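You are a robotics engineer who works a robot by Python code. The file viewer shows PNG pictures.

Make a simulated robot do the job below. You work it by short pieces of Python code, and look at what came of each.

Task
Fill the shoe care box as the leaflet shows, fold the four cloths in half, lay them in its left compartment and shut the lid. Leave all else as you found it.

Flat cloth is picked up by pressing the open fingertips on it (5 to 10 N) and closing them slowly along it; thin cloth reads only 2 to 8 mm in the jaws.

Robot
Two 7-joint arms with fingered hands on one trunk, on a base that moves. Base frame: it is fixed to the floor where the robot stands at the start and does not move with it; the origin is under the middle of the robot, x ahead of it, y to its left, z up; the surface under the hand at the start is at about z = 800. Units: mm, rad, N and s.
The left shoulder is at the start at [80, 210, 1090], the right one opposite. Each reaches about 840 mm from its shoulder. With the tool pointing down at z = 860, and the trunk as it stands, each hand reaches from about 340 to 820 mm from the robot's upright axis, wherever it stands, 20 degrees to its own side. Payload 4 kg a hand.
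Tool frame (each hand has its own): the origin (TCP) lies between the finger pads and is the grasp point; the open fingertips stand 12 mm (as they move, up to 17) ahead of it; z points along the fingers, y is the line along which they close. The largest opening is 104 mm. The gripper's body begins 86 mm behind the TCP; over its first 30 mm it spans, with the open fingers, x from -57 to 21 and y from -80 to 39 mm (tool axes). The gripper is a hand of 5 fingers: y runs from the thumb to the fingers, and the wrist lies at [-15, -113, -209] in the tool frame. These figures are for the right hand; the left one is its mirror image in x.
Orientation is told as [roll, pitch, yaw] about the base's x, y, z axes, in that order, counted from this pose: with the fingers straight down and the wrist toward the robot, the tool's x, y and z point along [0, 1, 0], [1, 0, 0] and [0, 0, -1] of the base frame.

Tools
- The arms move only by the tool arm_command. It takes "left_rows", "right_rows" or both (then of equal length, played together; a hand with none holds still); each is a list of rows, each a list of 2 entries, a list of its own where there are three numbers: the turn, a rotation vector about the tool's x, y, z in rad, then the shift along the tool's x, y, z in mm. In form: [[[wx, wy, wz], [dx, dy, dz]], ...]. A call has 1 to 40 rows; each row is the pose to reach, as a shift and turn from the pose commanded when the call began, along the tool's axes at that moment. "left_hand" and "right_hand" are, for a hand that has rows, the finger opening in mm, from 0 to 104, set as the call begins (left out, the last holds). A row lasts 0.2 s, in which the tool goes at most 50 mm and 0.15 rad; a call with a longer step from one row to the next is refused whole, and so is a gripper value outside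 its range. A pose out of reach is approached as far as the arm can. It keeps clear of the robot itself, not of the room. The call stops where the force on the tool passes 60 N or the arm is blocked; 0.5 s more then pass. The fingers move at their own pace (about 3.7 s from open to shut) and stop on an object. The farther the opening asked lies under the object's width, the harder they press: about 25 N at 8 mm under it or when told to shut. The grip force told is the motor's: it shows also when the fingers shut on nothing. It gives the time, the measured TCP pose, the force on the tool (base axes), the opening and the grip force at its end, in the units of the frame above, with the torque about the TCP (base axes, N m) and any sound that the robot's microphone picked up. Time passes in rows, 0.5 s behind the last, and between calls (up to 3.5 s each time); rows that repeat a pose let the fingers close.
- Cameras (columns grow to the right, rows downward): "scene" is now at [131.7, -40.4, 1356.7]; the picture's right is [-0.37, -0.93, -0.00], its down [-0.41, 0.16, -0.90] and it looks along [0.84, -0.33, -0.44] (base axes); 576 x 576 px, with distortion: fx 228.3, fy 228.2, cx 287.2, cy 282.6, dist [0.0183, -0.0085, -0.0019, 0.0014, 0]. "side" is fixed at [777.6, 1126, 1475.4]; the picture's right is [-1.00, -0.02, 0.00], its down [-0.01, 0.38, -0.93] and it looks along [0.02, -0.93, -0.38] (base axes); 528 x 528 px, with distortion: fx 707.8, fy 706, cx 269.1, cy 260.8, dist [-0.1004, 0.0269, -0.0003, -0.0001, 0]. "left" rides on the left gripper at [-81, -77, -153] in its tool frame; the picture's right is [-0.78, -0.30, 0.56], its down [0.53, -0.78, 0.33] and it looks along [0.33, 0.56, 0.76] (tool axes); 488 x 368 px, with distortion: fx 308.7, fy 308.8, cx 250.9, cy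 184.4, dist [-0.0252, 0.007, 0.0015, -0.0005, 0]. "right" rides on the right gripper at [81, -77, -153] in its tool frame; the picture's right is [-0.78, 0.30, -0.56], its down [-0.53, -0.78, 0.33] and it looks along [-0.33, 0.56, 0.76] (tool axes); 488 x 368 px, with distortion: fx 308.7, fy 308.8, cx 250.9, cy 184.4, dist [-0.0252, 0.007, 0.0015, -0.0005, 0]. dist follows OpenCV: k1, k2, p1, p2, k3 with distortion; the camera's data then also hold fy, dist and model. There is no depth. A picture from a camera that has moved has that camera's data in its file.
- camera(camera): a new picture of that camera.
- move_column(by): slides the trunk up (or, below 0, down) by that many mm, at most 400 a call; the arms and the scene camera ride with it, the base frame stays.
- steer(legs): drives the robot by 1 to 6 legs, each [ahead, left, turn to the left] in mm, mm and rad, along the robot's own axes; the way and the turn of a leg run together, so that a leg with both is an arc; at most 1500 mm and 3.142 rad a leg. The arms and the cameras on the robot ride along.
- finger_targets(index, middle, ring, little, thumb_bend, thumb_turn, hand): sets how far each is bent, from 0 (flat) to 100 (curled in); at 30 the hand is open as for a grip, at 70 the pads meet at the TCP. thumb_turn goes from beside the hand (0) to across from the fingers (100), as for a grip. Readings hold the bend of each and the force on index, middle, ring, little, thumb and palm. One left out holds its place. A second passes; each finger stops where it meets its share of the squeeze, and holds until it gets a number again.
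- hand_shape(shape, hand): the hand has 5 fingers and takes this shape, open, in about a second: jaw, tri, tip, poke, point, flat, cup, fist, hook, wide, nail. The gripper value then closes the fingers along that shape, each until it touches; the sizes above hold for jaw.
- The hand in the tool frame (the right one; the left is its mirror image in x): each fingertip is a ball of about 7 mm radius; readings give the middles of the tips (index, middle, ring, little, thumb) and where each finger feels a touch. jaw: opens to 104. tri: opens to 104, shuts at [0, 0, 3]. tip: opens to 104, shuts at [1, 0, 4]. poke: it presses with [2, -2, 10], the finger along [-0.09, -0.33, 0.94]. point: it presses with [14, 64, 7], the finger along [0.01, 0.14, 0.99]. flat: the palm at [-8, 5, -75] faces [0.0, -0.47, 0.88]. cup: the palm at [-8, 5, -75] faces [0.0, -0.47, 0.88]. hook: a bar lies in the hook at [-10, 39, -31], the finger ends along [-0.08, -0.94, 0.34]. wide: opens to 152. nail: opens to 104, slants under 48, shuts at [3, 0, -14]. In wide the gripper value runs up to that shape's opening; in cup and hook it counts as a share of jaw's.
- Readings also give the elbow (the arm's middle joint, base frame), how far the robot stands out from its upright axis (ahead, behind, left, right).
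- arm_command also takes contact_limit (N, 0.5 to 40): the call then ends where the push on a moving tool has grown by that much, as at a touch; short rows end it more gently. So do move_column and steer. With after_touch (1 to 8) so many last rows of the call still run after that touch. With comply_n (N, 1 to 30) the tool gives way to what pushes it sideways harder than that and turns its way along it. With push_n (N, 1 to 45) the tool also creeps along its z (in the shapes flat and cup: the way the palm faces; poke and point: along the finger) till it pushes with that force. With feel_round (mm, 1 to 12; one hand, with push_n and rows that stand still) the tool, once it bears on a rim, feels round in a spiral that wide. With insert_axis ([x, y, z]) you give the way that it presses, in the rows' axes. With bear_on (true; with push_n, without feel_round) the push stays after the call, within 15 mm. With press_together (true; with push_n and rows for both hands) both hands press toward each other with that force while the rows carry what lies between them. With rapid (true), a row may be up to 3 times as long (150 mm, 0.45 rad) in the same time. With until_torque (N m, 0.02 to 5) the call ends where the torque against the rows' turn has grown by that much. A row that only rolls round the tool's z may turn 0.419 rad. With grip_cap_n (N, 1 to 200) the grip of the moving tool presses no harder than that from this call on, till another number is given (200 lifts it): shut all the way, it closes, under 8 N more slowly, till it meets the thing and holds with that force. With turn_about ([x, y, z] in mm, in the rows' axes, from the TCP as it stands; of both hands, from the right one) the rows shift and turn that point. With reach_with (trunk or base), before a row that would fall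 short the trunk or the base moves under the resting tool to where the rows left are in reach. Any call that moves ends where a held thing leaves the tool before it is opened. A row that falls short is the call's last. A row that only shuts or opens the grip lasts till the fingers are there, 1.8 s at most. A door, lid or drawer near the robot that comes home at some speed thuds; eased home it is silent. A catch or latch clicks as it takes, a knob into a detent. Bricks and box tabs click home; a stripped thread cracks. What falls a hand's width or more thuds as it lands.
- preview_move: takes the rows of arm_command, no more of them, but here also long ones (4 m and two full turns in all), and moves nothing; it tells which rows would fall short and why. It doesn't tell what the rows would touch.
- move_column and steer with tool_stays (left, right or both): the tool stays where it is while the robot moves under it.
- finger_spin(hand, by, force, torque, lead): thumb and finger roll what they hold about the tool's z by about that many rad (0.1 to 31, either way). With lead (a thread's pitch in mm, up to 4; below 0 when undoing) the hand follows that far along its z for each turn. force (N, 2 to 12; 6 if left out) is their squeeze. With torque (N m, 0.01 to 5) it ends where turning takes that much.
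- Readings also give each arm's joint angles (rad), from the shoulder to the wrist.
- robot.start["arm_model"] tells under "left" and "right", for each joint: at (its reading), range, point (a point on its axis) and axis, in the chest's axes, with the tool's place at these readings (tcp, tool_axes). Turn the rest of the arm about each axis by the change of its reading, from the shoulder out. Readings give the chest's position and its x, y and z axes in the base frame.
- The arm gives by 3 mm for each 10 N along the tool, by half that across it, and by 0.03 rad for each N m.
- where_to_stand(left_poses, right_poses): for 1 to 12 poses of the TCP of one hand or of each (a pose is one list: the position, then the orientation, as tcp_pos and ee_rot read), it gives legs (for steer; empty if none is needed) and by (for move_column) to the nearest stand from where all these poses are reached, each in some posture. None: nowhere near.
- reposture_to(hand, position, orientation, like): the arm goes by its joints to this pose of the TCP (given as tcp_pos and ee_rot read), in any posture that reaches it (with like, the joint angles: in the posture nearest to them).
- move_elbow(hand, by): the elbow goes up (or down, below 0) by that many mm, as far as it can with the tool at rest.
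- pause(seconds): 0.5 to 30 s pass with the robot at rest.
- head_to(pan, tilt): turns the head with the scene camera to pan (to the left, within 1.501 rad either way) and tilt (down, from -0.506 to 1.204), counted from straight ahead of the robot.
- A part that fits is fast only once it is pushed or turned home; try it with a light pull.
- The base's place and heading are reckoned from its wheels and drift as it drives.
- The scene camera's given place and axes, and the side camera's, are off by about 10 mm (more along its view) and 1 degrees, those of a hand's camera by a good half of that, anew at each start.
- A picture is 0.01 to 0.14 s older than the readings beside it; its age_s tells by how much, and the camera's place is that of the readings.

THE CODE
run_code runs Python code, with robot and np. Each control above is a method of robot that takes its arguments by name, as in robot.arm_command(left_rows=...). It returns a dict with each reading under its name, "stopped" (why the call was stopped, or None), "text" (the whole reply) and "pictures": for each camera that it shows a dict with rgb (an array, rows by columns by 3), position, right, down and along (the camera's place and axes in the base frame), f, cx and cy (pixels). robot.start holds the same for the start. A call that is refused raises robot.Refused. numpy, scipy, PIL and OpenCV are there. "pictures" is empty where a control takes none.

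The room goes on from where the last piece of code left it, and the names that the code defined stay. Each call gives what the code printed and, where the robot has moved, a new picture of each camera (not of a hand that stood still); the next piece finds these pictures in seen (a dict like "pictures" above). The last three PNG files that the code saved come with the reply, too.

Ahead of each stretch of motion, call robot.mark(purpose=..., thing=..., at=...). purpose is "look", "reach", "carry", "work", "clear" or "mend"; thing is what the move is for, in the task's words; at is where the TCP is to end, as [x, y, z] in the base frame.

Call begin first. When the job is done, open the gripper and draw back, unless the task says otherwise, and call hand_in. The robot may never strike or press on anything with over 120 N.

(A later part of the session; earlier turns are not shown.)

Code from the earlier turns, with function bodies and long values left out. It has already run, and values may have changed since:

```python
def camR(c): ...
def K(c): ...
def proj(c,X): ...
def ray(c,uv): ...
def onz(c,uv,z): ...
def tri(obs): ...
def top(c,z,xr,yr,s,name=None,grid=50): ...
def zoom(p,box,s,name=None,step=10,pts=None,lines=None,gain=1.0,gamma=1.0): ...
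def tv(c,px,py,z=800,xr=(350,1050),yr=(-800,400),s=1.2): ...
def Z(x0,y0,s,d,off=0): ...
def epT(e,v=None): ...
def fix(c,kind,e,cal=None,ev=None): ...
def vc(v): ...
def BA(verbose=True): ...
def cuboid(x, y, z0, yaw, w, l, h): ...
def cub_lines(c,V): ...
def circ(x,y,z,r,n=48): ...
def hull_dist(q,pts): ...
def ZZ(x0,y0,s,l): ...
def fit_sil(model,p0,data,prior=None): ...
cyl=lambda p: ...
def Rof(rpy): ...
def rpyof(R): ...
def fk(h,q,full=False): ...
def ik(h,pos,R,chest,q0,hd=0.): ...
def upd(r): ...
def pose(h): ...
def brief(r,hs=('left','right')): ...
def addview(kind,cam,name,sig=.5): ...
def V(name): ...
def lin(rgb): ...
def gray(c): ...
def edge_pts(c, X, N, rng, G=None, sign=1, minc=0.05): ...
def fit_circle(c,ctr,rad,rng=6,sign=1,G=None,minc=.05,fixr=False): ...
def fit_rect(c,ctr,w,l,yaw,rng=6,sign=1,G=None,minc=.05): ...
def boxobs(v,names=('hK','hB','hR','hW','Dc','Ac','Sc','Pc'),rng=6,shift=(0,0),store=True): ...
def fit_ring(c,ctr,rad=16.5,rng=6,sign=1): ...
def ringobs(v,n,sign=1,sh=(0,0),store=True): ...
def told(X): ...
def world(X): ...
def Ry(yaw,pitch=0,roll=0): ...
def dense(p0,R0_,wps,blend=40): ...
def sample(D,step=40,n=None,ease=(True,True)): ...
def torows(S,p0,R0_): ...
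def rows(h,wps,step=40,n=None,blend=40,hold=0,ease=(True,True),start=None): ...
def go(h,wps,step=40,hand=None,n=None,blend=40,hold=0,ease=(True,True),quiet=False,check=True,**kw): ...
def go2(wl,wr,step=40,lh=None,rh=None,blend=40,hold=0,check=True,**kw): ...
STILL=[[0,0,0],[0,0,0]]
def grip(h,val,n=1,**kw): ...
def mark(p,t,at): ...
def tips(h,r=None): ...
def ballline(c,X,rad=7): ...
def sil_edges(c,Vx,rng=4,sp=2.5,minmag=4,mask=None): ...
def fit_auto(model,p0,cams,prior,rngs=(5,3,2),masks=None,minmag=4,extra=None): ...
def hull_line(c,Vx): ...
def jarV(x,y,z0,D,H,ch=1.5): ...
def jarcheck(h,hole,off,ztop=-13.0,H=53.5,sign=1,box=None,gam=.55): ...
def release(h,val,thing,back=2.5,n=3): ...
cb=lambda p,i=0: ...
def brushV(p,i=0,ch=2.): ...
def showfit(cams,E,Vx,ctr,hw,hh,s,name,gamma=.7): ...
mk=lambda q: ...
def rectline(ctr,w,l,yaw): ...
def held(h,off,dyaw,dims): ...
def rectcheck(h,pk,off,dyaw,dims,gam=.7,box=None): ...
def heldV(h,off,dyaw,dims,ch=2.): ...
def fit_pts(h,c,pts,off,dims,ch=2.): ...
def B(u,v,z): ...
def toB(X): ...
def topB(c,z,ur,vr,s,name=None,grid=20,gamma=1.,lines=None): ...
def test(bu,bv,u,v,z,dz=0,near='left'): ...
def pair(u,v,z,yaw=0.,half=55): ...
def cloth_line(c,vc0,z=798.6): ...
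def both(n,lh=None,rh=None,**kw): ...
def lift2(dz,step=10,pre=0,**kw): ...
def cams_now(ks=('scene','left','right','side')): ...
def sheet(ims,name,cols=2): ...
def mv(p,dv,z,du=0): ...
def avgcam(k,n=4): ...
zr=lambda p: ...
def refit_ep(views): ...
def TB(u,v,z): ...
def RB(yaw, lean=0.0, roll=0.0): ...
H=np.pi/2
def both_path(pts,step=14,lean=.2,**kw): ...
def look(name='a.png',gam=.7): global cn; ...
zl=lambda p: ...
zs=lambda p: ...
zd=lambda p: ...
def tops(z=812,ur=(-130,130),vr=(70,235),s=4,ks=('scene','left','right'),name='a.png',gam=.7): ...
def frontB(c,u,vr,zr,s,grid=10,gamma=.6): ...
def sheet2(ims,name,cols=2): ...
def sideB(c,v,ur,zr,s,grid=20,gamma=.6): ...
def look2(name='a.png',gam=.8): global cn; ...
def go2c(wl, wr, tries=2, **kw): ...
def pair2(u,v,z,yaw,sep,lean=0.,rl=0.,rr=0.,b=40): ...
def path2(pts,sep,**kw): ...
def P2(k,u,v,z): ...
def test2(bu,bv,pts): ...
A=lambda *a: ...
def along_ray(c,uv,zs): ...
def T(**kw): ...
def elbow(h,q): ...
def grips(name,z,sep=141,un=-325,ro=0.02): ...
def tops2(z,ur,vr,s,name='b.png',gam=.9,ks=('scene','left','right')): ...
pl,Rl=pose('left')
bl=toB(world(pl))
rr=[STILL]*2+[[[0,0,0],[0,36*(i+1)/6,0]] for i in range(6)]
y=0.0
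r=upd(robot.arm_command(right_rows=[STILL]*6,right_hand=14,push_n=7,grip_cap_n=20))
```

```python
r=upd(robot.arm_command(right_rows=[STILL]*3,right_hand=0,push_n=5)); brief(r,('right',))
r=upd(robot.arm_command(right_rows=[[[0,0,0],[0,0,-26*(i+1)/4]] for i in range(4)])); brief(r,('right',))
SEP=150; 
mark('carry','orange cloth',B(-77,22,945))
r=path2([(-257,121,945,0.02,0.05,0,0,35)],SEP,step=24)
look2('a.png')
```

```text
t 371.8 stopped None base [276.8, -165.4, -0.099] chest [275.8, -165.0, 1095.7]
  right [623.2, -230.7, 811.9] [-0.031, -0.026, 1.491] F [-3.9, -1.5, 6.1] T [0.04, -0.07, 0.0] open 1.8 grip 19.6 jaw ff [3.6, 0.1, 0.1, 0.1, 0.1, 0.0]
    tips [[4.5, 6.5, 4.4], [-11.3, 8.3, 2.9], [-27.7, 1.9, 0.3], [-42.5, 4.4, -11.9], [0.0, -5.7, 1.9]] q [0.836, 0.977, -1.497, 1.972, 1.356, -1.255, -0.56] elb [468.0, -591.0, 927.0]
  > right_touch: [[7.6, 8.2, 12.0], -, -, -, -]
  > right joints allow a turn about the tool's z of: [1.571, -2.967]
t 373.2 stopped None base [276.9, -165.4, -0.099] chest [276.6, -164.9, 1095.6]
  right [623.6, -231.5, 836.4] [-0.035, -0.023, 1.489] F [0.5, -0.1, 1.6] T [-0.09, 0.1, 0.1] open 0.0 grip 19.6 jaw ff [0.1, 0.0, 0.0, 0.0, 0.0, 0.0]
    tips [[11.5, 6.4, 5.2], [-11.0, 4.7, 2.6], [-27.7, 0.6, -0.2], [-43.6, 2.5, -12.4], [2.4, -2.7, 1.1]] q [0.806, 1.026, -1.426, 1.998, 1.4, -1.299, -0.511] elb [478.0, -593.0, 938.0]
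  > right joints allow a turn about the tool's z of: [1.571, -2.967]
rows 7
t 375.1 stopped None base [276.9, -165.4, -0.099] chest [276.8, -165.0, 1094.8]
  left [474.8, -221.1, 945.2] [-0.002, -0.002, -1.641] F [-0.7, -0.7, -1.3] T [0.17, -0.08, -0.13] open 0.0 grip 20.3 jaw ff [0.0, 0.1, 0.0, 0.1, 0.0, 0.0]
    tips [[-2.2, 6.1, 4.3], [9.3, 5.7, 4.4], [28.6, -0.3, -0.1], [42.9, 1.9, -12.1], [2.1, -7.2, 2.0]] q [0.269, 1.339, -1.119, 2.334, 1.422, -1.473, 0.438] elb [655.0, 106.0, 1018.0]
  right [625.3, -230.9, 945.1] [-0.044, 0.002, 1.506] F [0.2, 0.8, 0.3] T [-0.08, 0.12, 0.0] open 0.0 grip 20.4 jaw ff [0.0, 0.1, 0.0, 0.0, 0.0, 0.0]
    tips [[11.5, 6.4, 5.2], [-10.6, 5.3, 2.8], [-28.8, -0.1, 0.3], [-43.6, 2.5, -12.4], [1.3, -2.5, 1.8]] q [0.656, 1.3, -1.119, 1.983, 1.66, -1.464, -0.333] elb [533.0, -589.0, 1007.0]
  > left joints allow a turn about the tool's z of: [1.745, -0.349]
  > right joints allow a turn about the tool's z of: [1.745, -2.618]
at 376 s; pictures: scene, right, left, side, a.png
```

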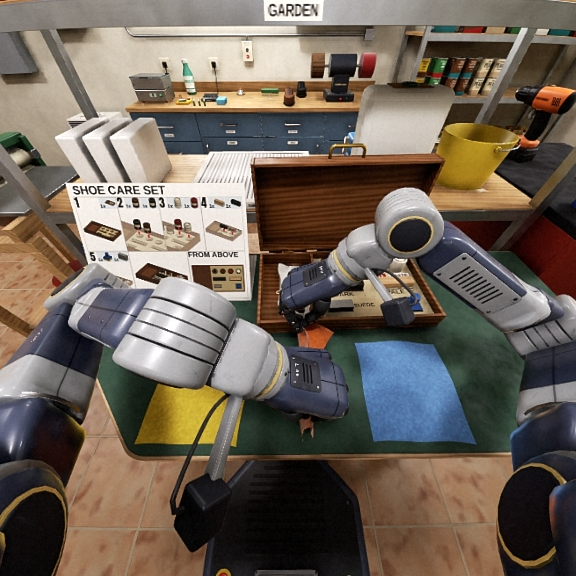

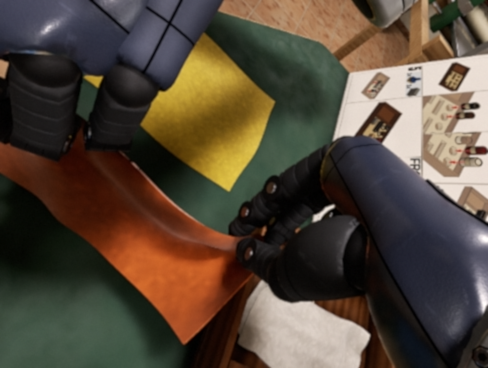

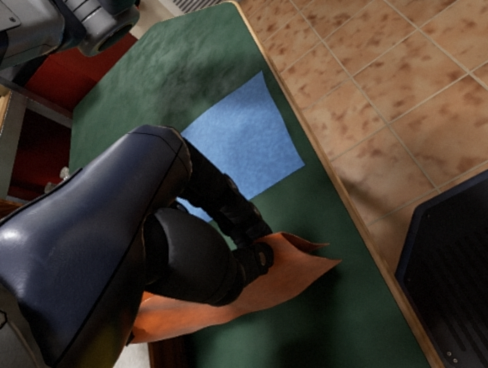

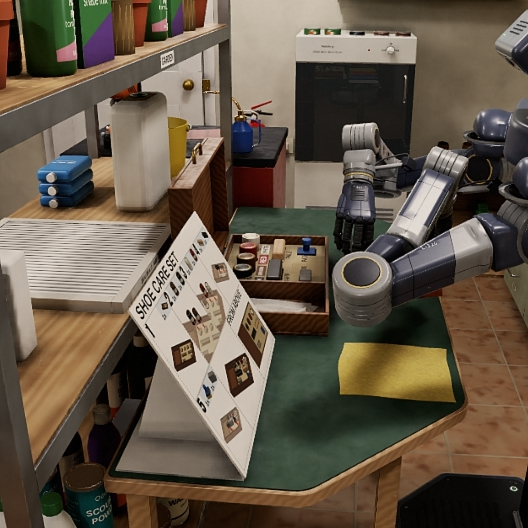

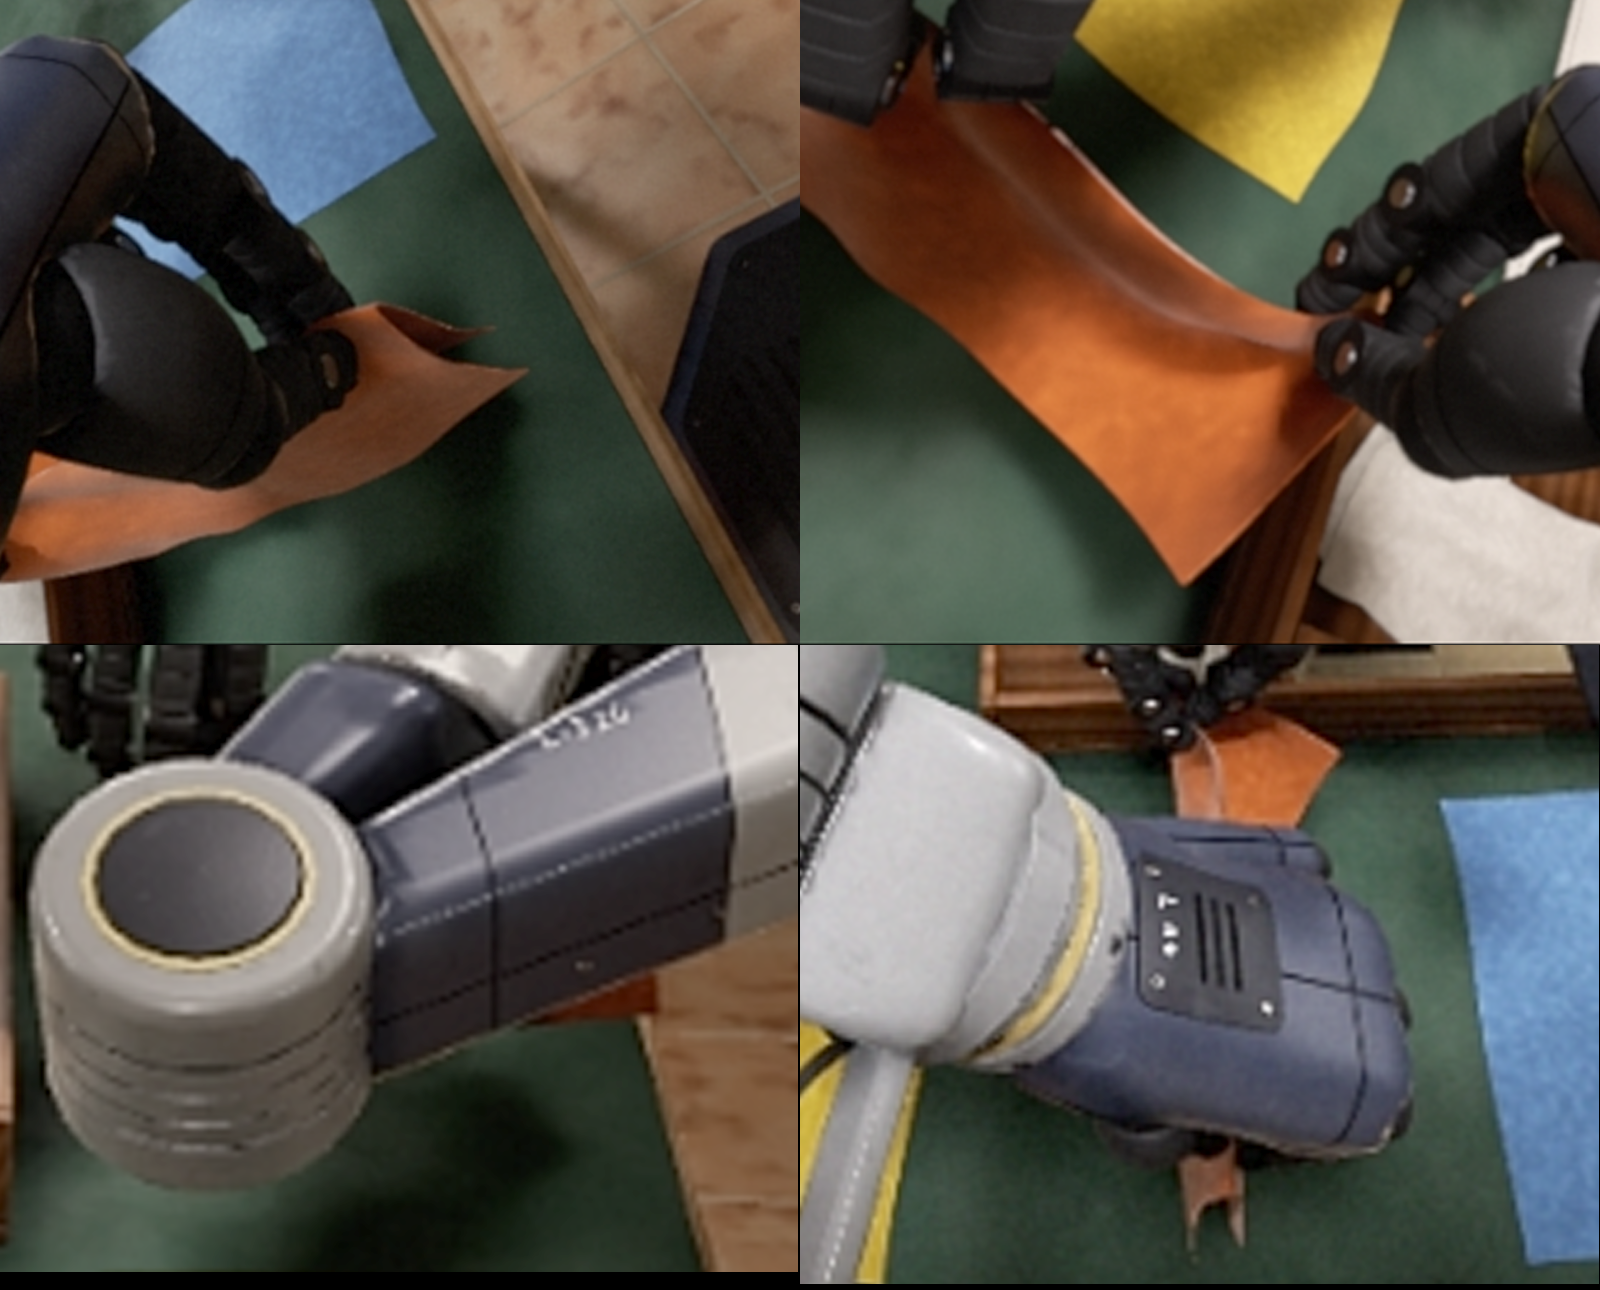

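```python
UC2=-2
mark('carry','orange cloth',B(-77,-3,966))
r=path2([(-170,90,975,0.03,0.1,0.15,0.1,50),(UC2,0,966,0.04,0.18,0.4,0.25)],SEP,step=30)
look2('a.png')
```

```text
rows 12
t 379.3 stopped None base [276.9, -165.4, -0.099] chest [277.8, -165.4, 1096.7]
  left [719.7, -363.9, 965.5] [-0.014, -0.396, -1.609] F [-1.2, -1.0, -1.6] T [-0.12, -0.06, 0.12] open 0.0 grip 19.8 jaw ff [0.0, 0.1, 0.0, 0.0, 0.1, 0.1]
    tips [[-2.2, 6.0, 4.9], [9.3, 5.7, 4.4], [28.6, -0.3, -0.1], [42.9, 1.9, -12.1], [2.3, -7.9, 1.8]] q [0.138, 1.175, -0.981, 1.429, 1.508, -1.103, -0.478] elb [645.0, 67.0, 971.0]
  right [868.4, -370.8, 966.5] [-0.173, 0.255, 1.524] F [-1.6, -0.2, 3.2] T [-0.1, -0.14, 0.12] open 0.0 grip 20.8 jaw ff [0.0, 0.0, 0.1, 0.0, 0.0, 0.0]
    tips [[11.5, 6.4, 5.2], [-10.6, 5.3, 2.8], [-28.8, -0.1, 0.3], [-43.6, 2.5, -12.4], [1.7, -3.0, 1.4]] q [0.422, 1.576, -1.127, 0.93, 1.597, -1.623, -1.171] elb [587.0, -544.0, 1090.0]
  > left joints allow a turn about the tool's z of: [1.745, -3.491]
  > right joints allow a turn about the tool's z of: [1.92, -0.698]
at 380 s; pictures: scene, right, left, side, a.png
```

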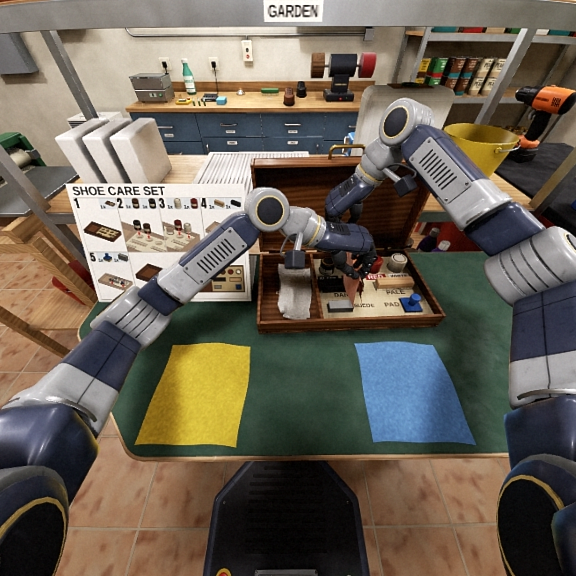

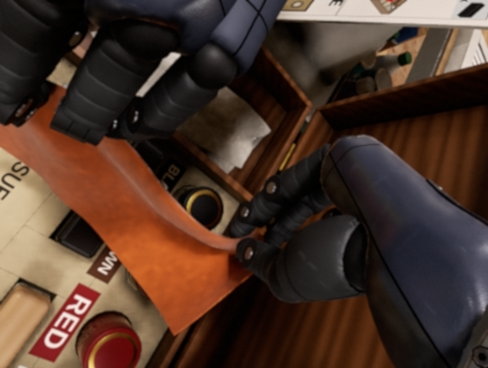

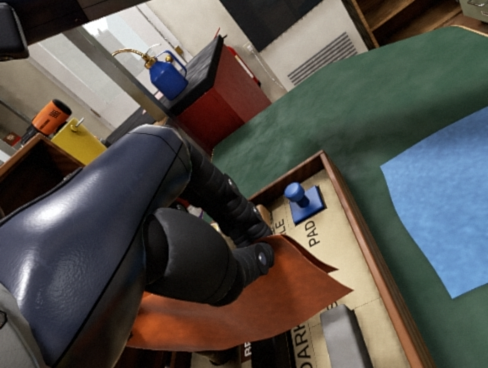

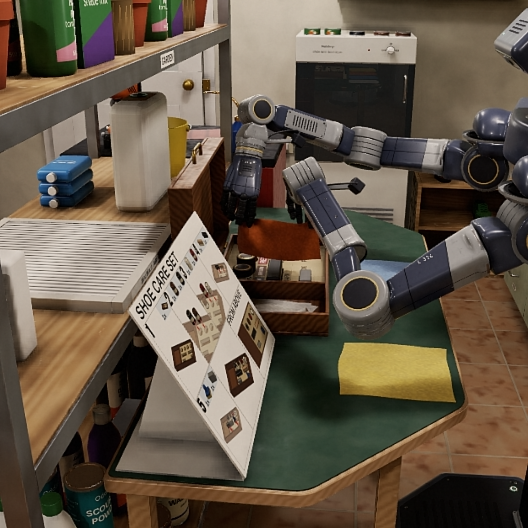

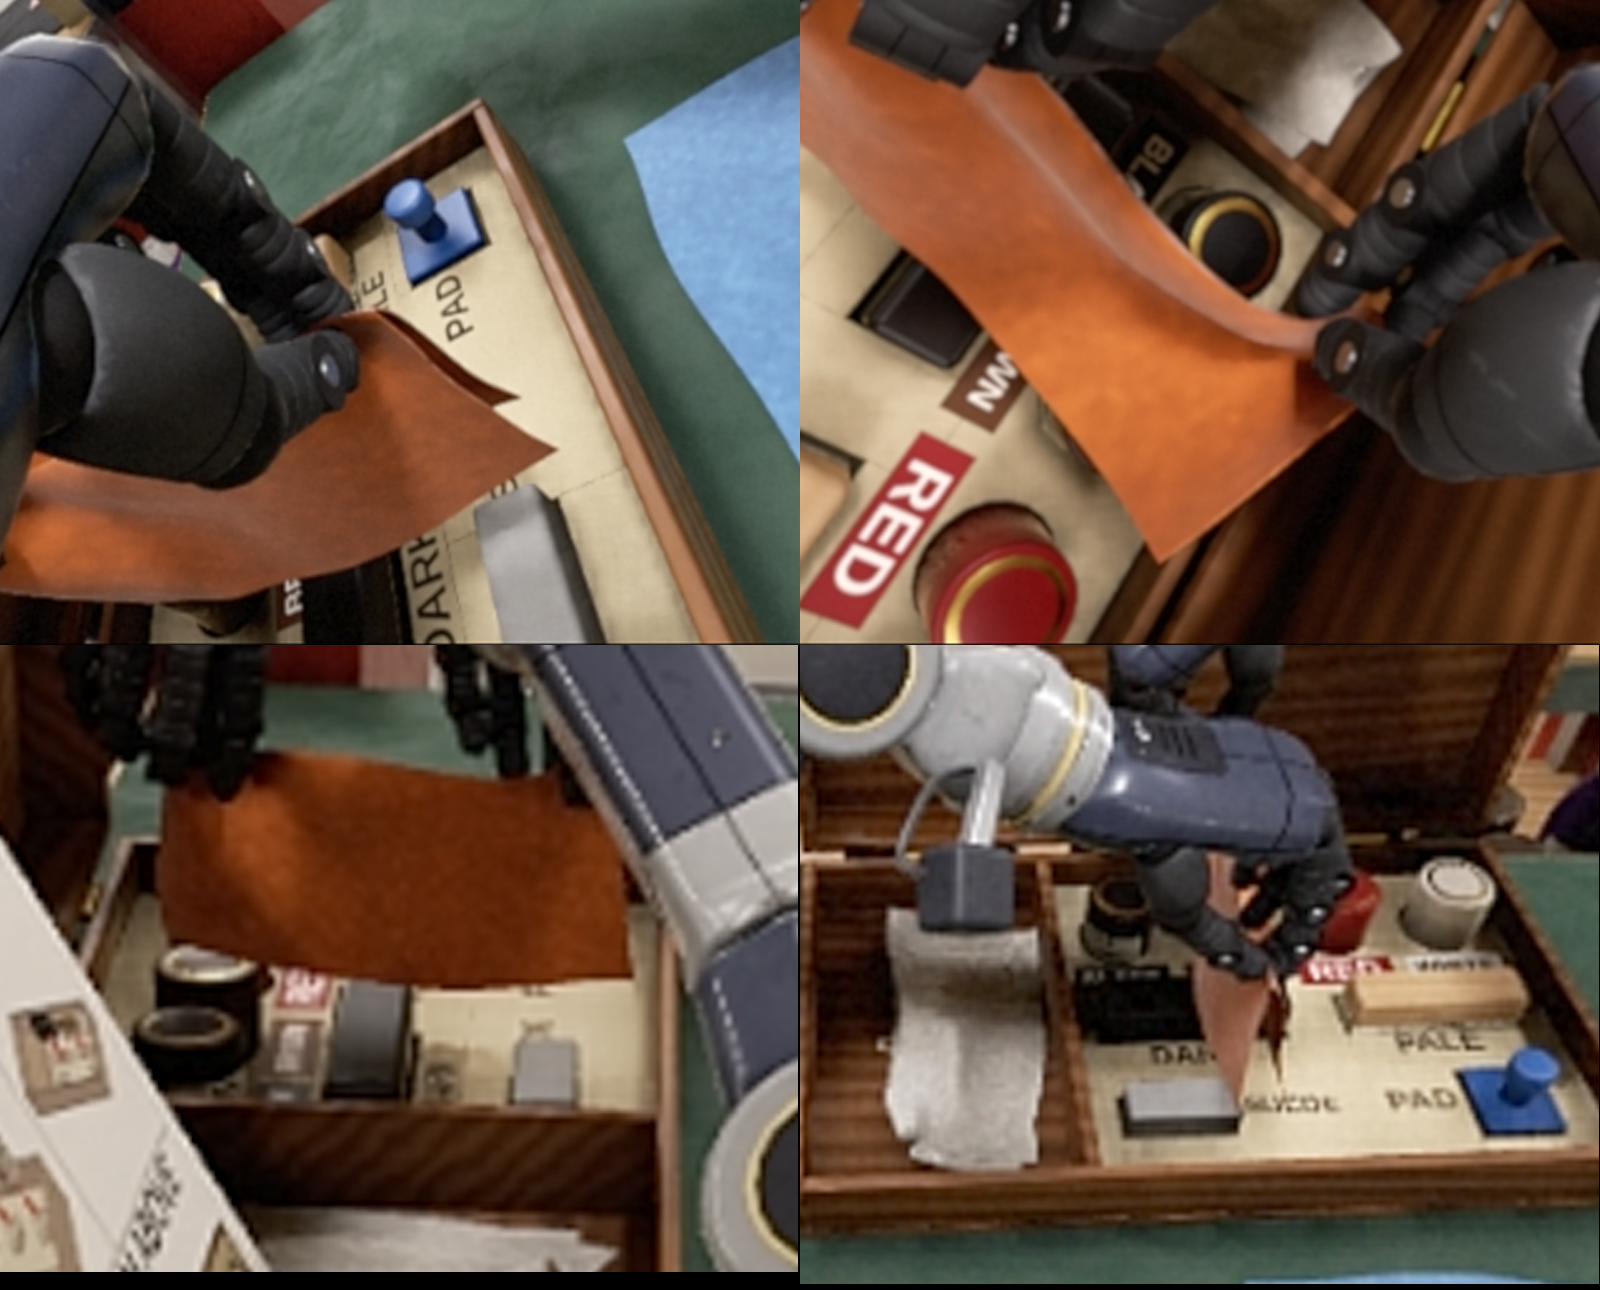

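```python
mark('carry','orange cloth',B(-77,165,845))
r=path2([(UC2,22,925,0.04,0.18,0.4,0.3,20),(UC2,62,893,0.04,0.18,0.35,0.3,25),(UC2,122,874,0.04,0.18,0.25,0.22)],SEP,step=20)
look('a.png'); tops(z=845,name='b.png',vr=(20,185))
```

```text
rows 11
t 383.1 stopped None base [276.9, -165.4, -0.097] chest [277.9, -164.6, 1095.6]
  left [728.7, -243.4, 874.2] [-0.016, -0.251, -1.611] F [-0.2, -1.6, -0.4] T [0.08, -0.11, -0.2] open 0.0 grip 20.0 jaw ff [0.0, 0.0, 0.1, 0.1, 0.0, 0.0]
    tips [[-2.0, 5.7, 3.9], [9.3, 5.7, 4.4], [28.6, -0.3, -0.1], [42.9, 1.9, -12.1], [1.9, -7.2, 1.9]] q [0.466, 0.997, -1.094, 1.562, 1.504, -1.253, -0.672] elb [596.0, 144.0, 925.0]
  right [878.4, -249.1, 873.9] [-0.169, 0.229, 1.529] F [-1.1, -0.9, 3.2] T [0.05, -0.16, 0.01] open 0.0 grip 19.3 jaw ff [0.0, 0.0, 0.1, 0.0, 0.2, 0.1]
    tips [[11.5, 6.4, 5.2], [-10.6, 5.3, 2.8], [-28.8, -0.1, 0.3], [-43.6, 2.5, -12.4], [1.7, -3.0, 1.4]] q [0.197, 1.417, -1.206, 0.908, 1.485, -1.398, -1.044] elb [613.0, -483.0, 1043.0]
  > left joints allow a turn about the tool's z of: [1.571, -3.316]
  > right joints allow a turn about the tool's z of: [1.571, -0.698]
at 383 s; pictures: scene, right, left, side, a.png, b.png
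```

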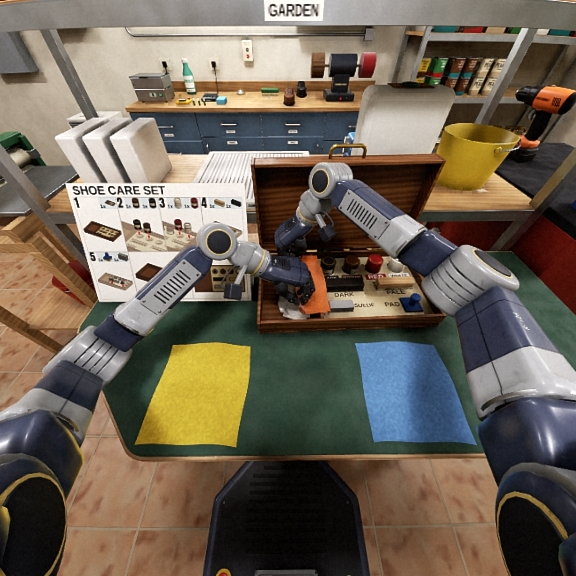

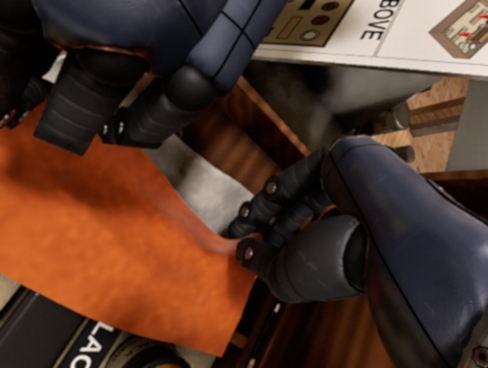

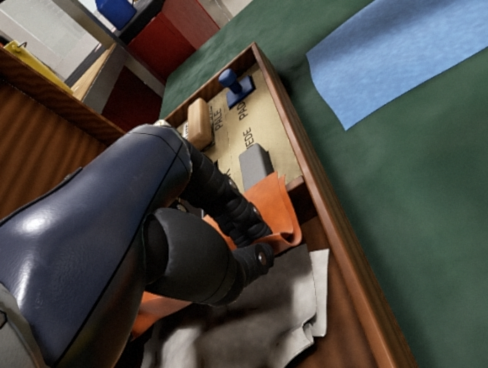

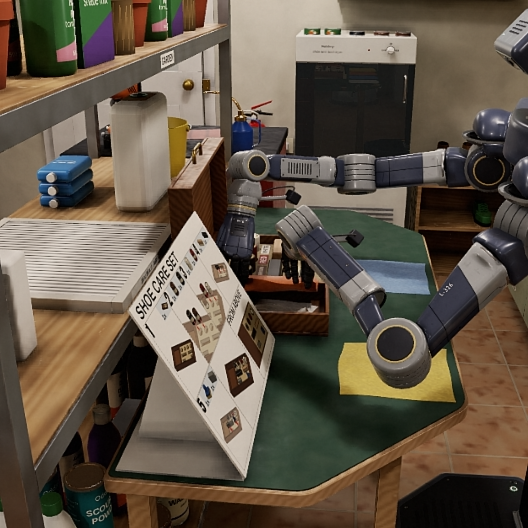

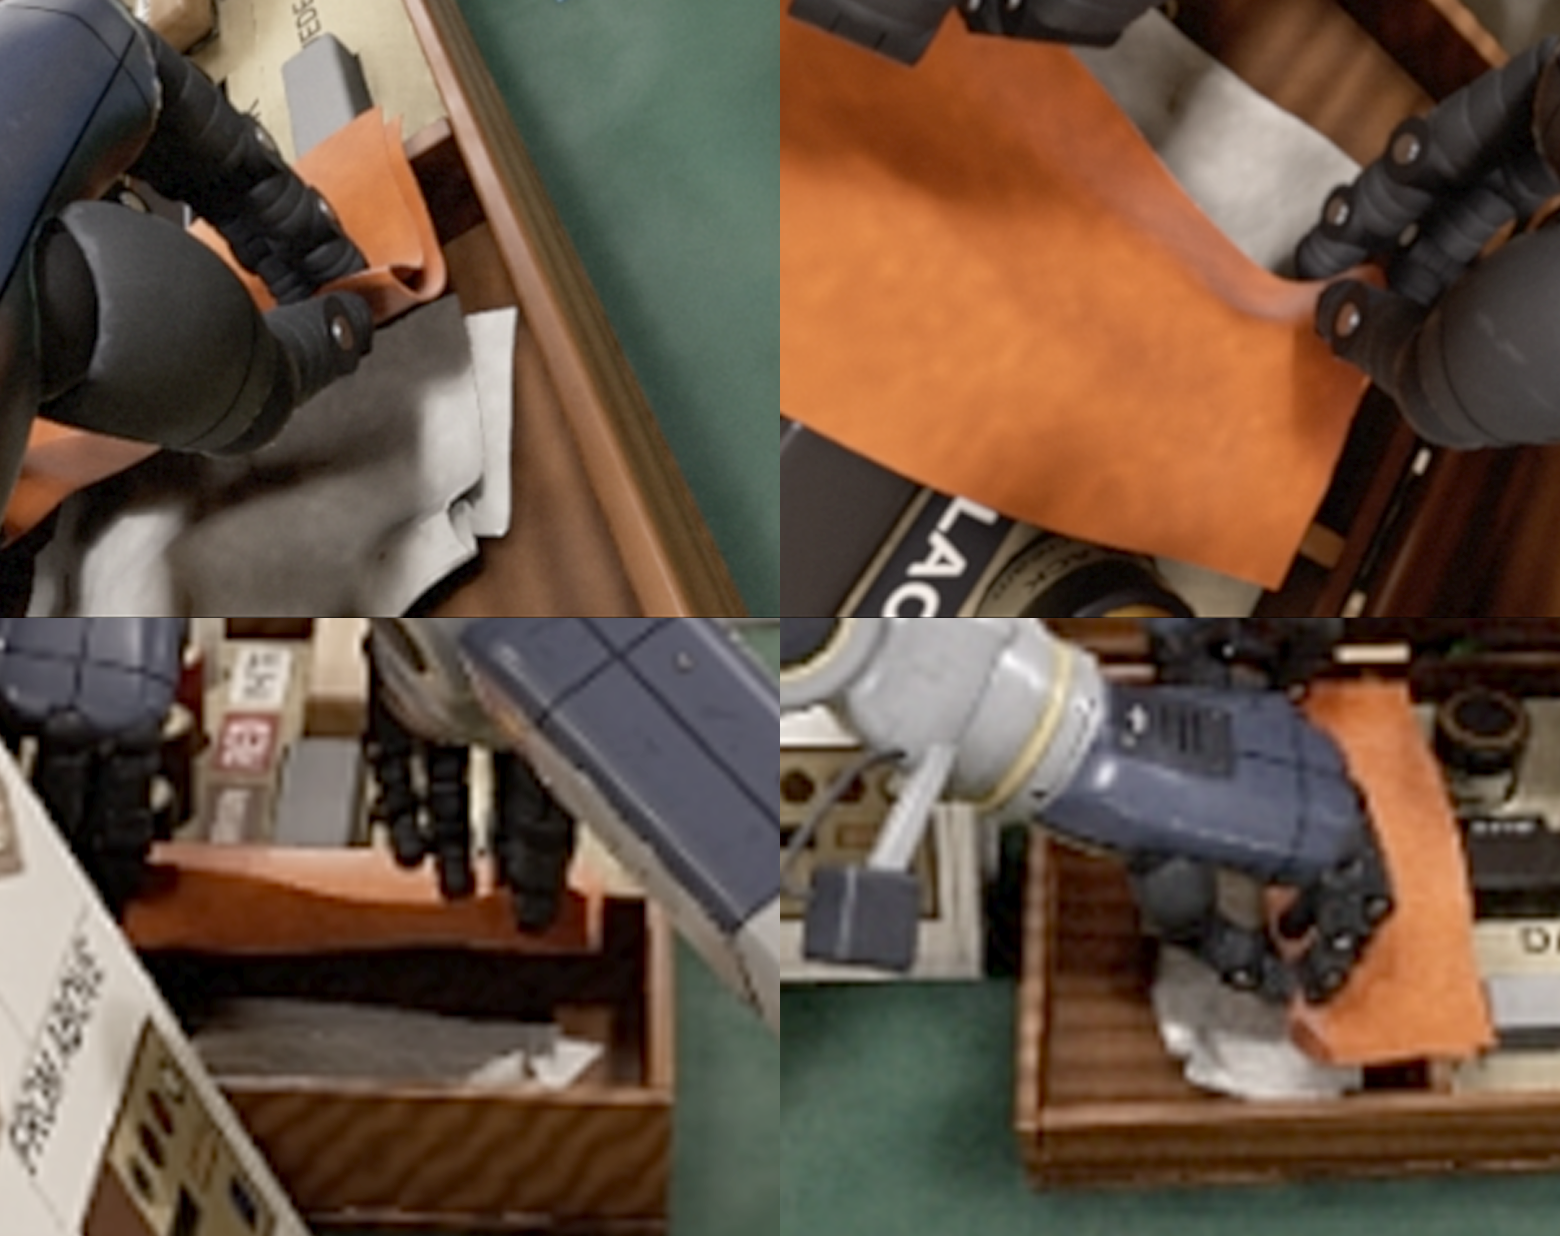

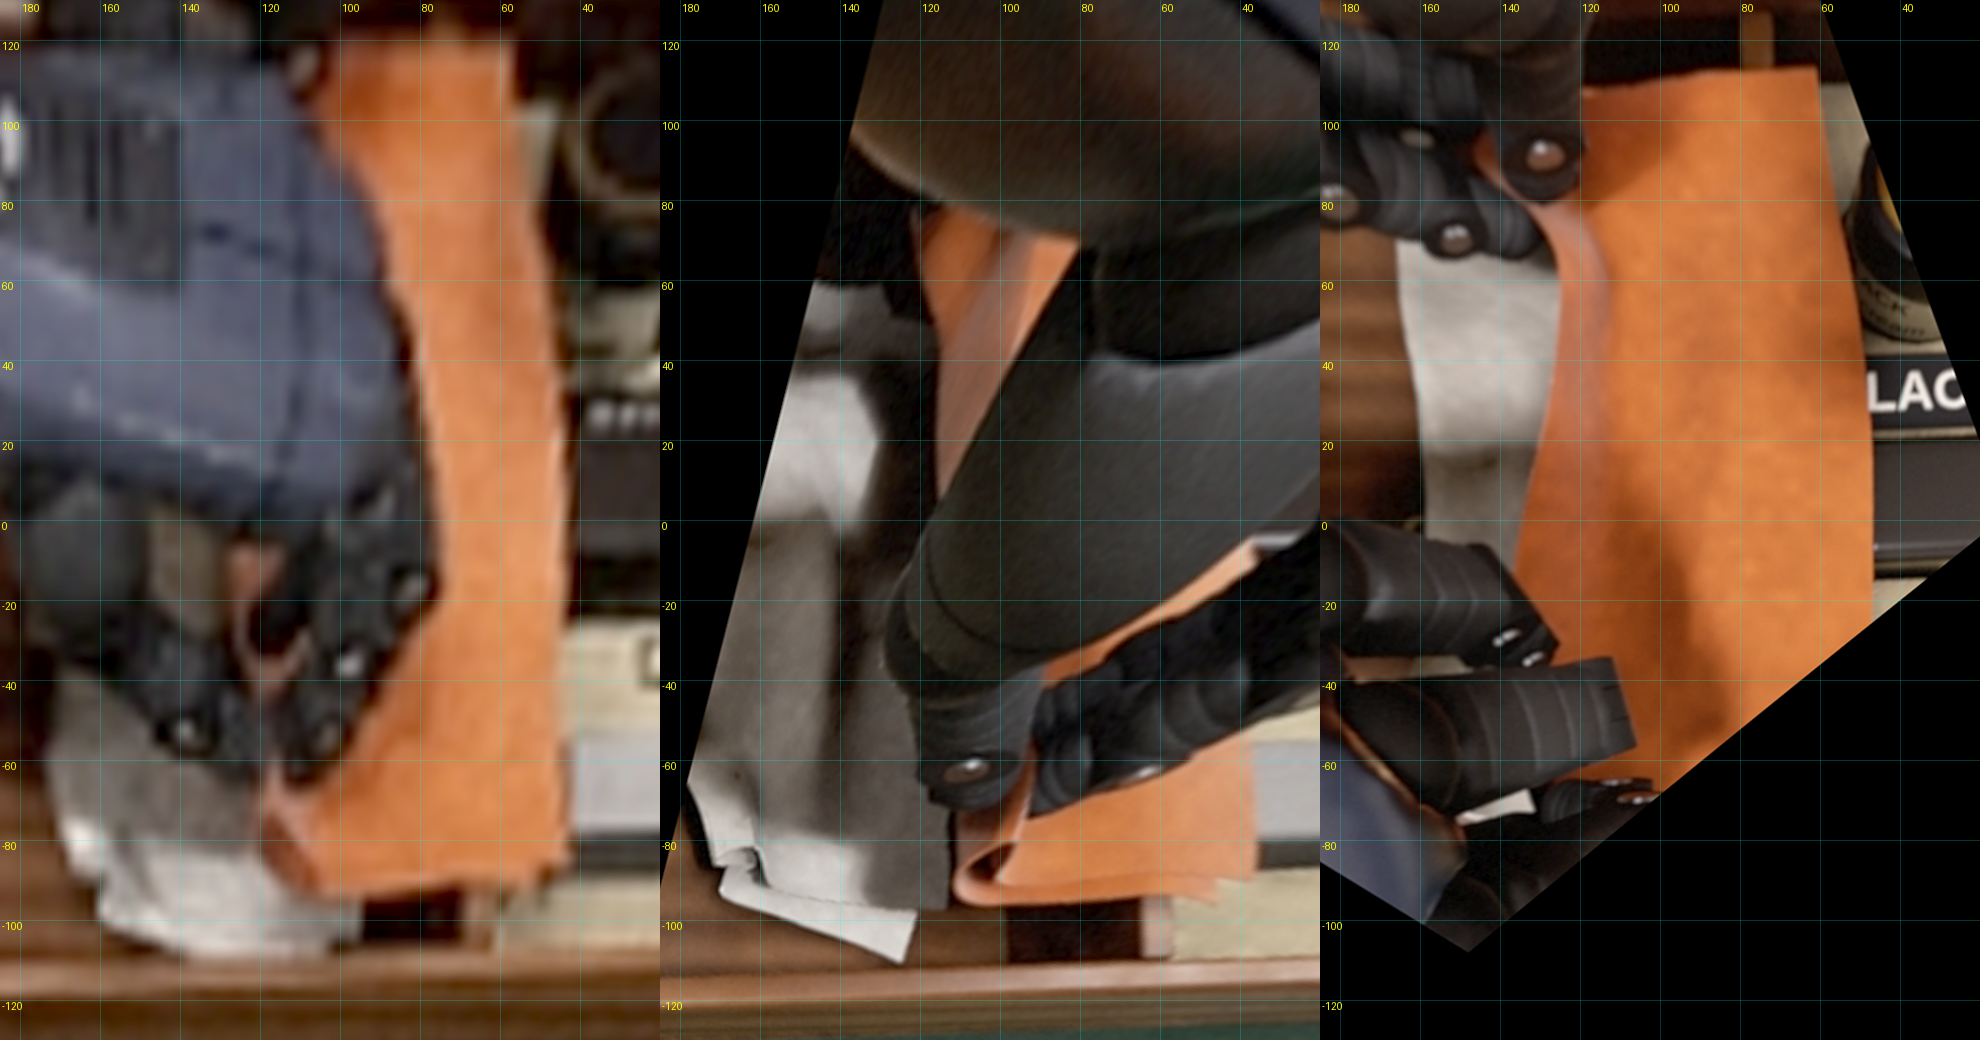

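```python
r=path2([(UC2,152,863,0.04,0.18,0.18,0.14,15),(UC2,174,846,0.04,0.18,0.12,0.08)],SEP,step=14,contact_limit=7)
look('a.png'); tops(z=820,name='b.png')
for h in ('left','right'): print(h,toB(world(pose(h)[0])))
```

```text
rows 7
t 386.0 stopped None base [276.9, -165.4, -0.099] chest [277.9, -164.3, 1096.4]
  left [733.4, -190.1, 845.8] [-0.003, -0.122, -1.618] F [-1.5, -1.6, 0.8] T [0.15, -0.34, 0.19] open 0.0 grip 20.4 jaw ff [0.0, 0.0, 0.0, 0.1, 0.0, 0.0]
    tips [[-2.0, 5.7, 3.9], [9.3, 5.7, 4.4], [28.6, -0.3, -0.1], [42.9, 1.9, -12.1], [1.9, -7.2, 1.9]] q [0.569, 0.988, -1.143, 1.581, 1.459, -1.353, -0.723] elb [583.0, 167.0, 925.0]
  right [883.3, -197.8, 845.7] [-0.176, 0.091, 1.529] F [-0.6, -0.1, 2.3] T [-0.06, -0.1, 0.09] open 0.0 grip 19.5 jaw ff [0.1, 0.0, 0.0, 0.0, 0.1, 0.0]
    tips [[11.5, 6.4, 5.2], [-10.6, 5.3, 2.8], [-28.8, -0.1, 0.3], [-43.6, 2.5, -12.4], [1.7, -3.0, 1.4]] q [0.136, 1.332, -1.178, 0.867, 1.513, -1.26, -1.068] elb [613.0, -464.0, 1018.0]
  > left joints allow a turn about the tool's z of: [1.571, -3.316]
  > right joints allow a turn about the tool's z of: [1.571, -0.524]
left [-77.  171.8 845.8]
right [ 73.  176.7 845.7]
at 386 s; pictures: scene, right, left, side, a.png, b.png
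```

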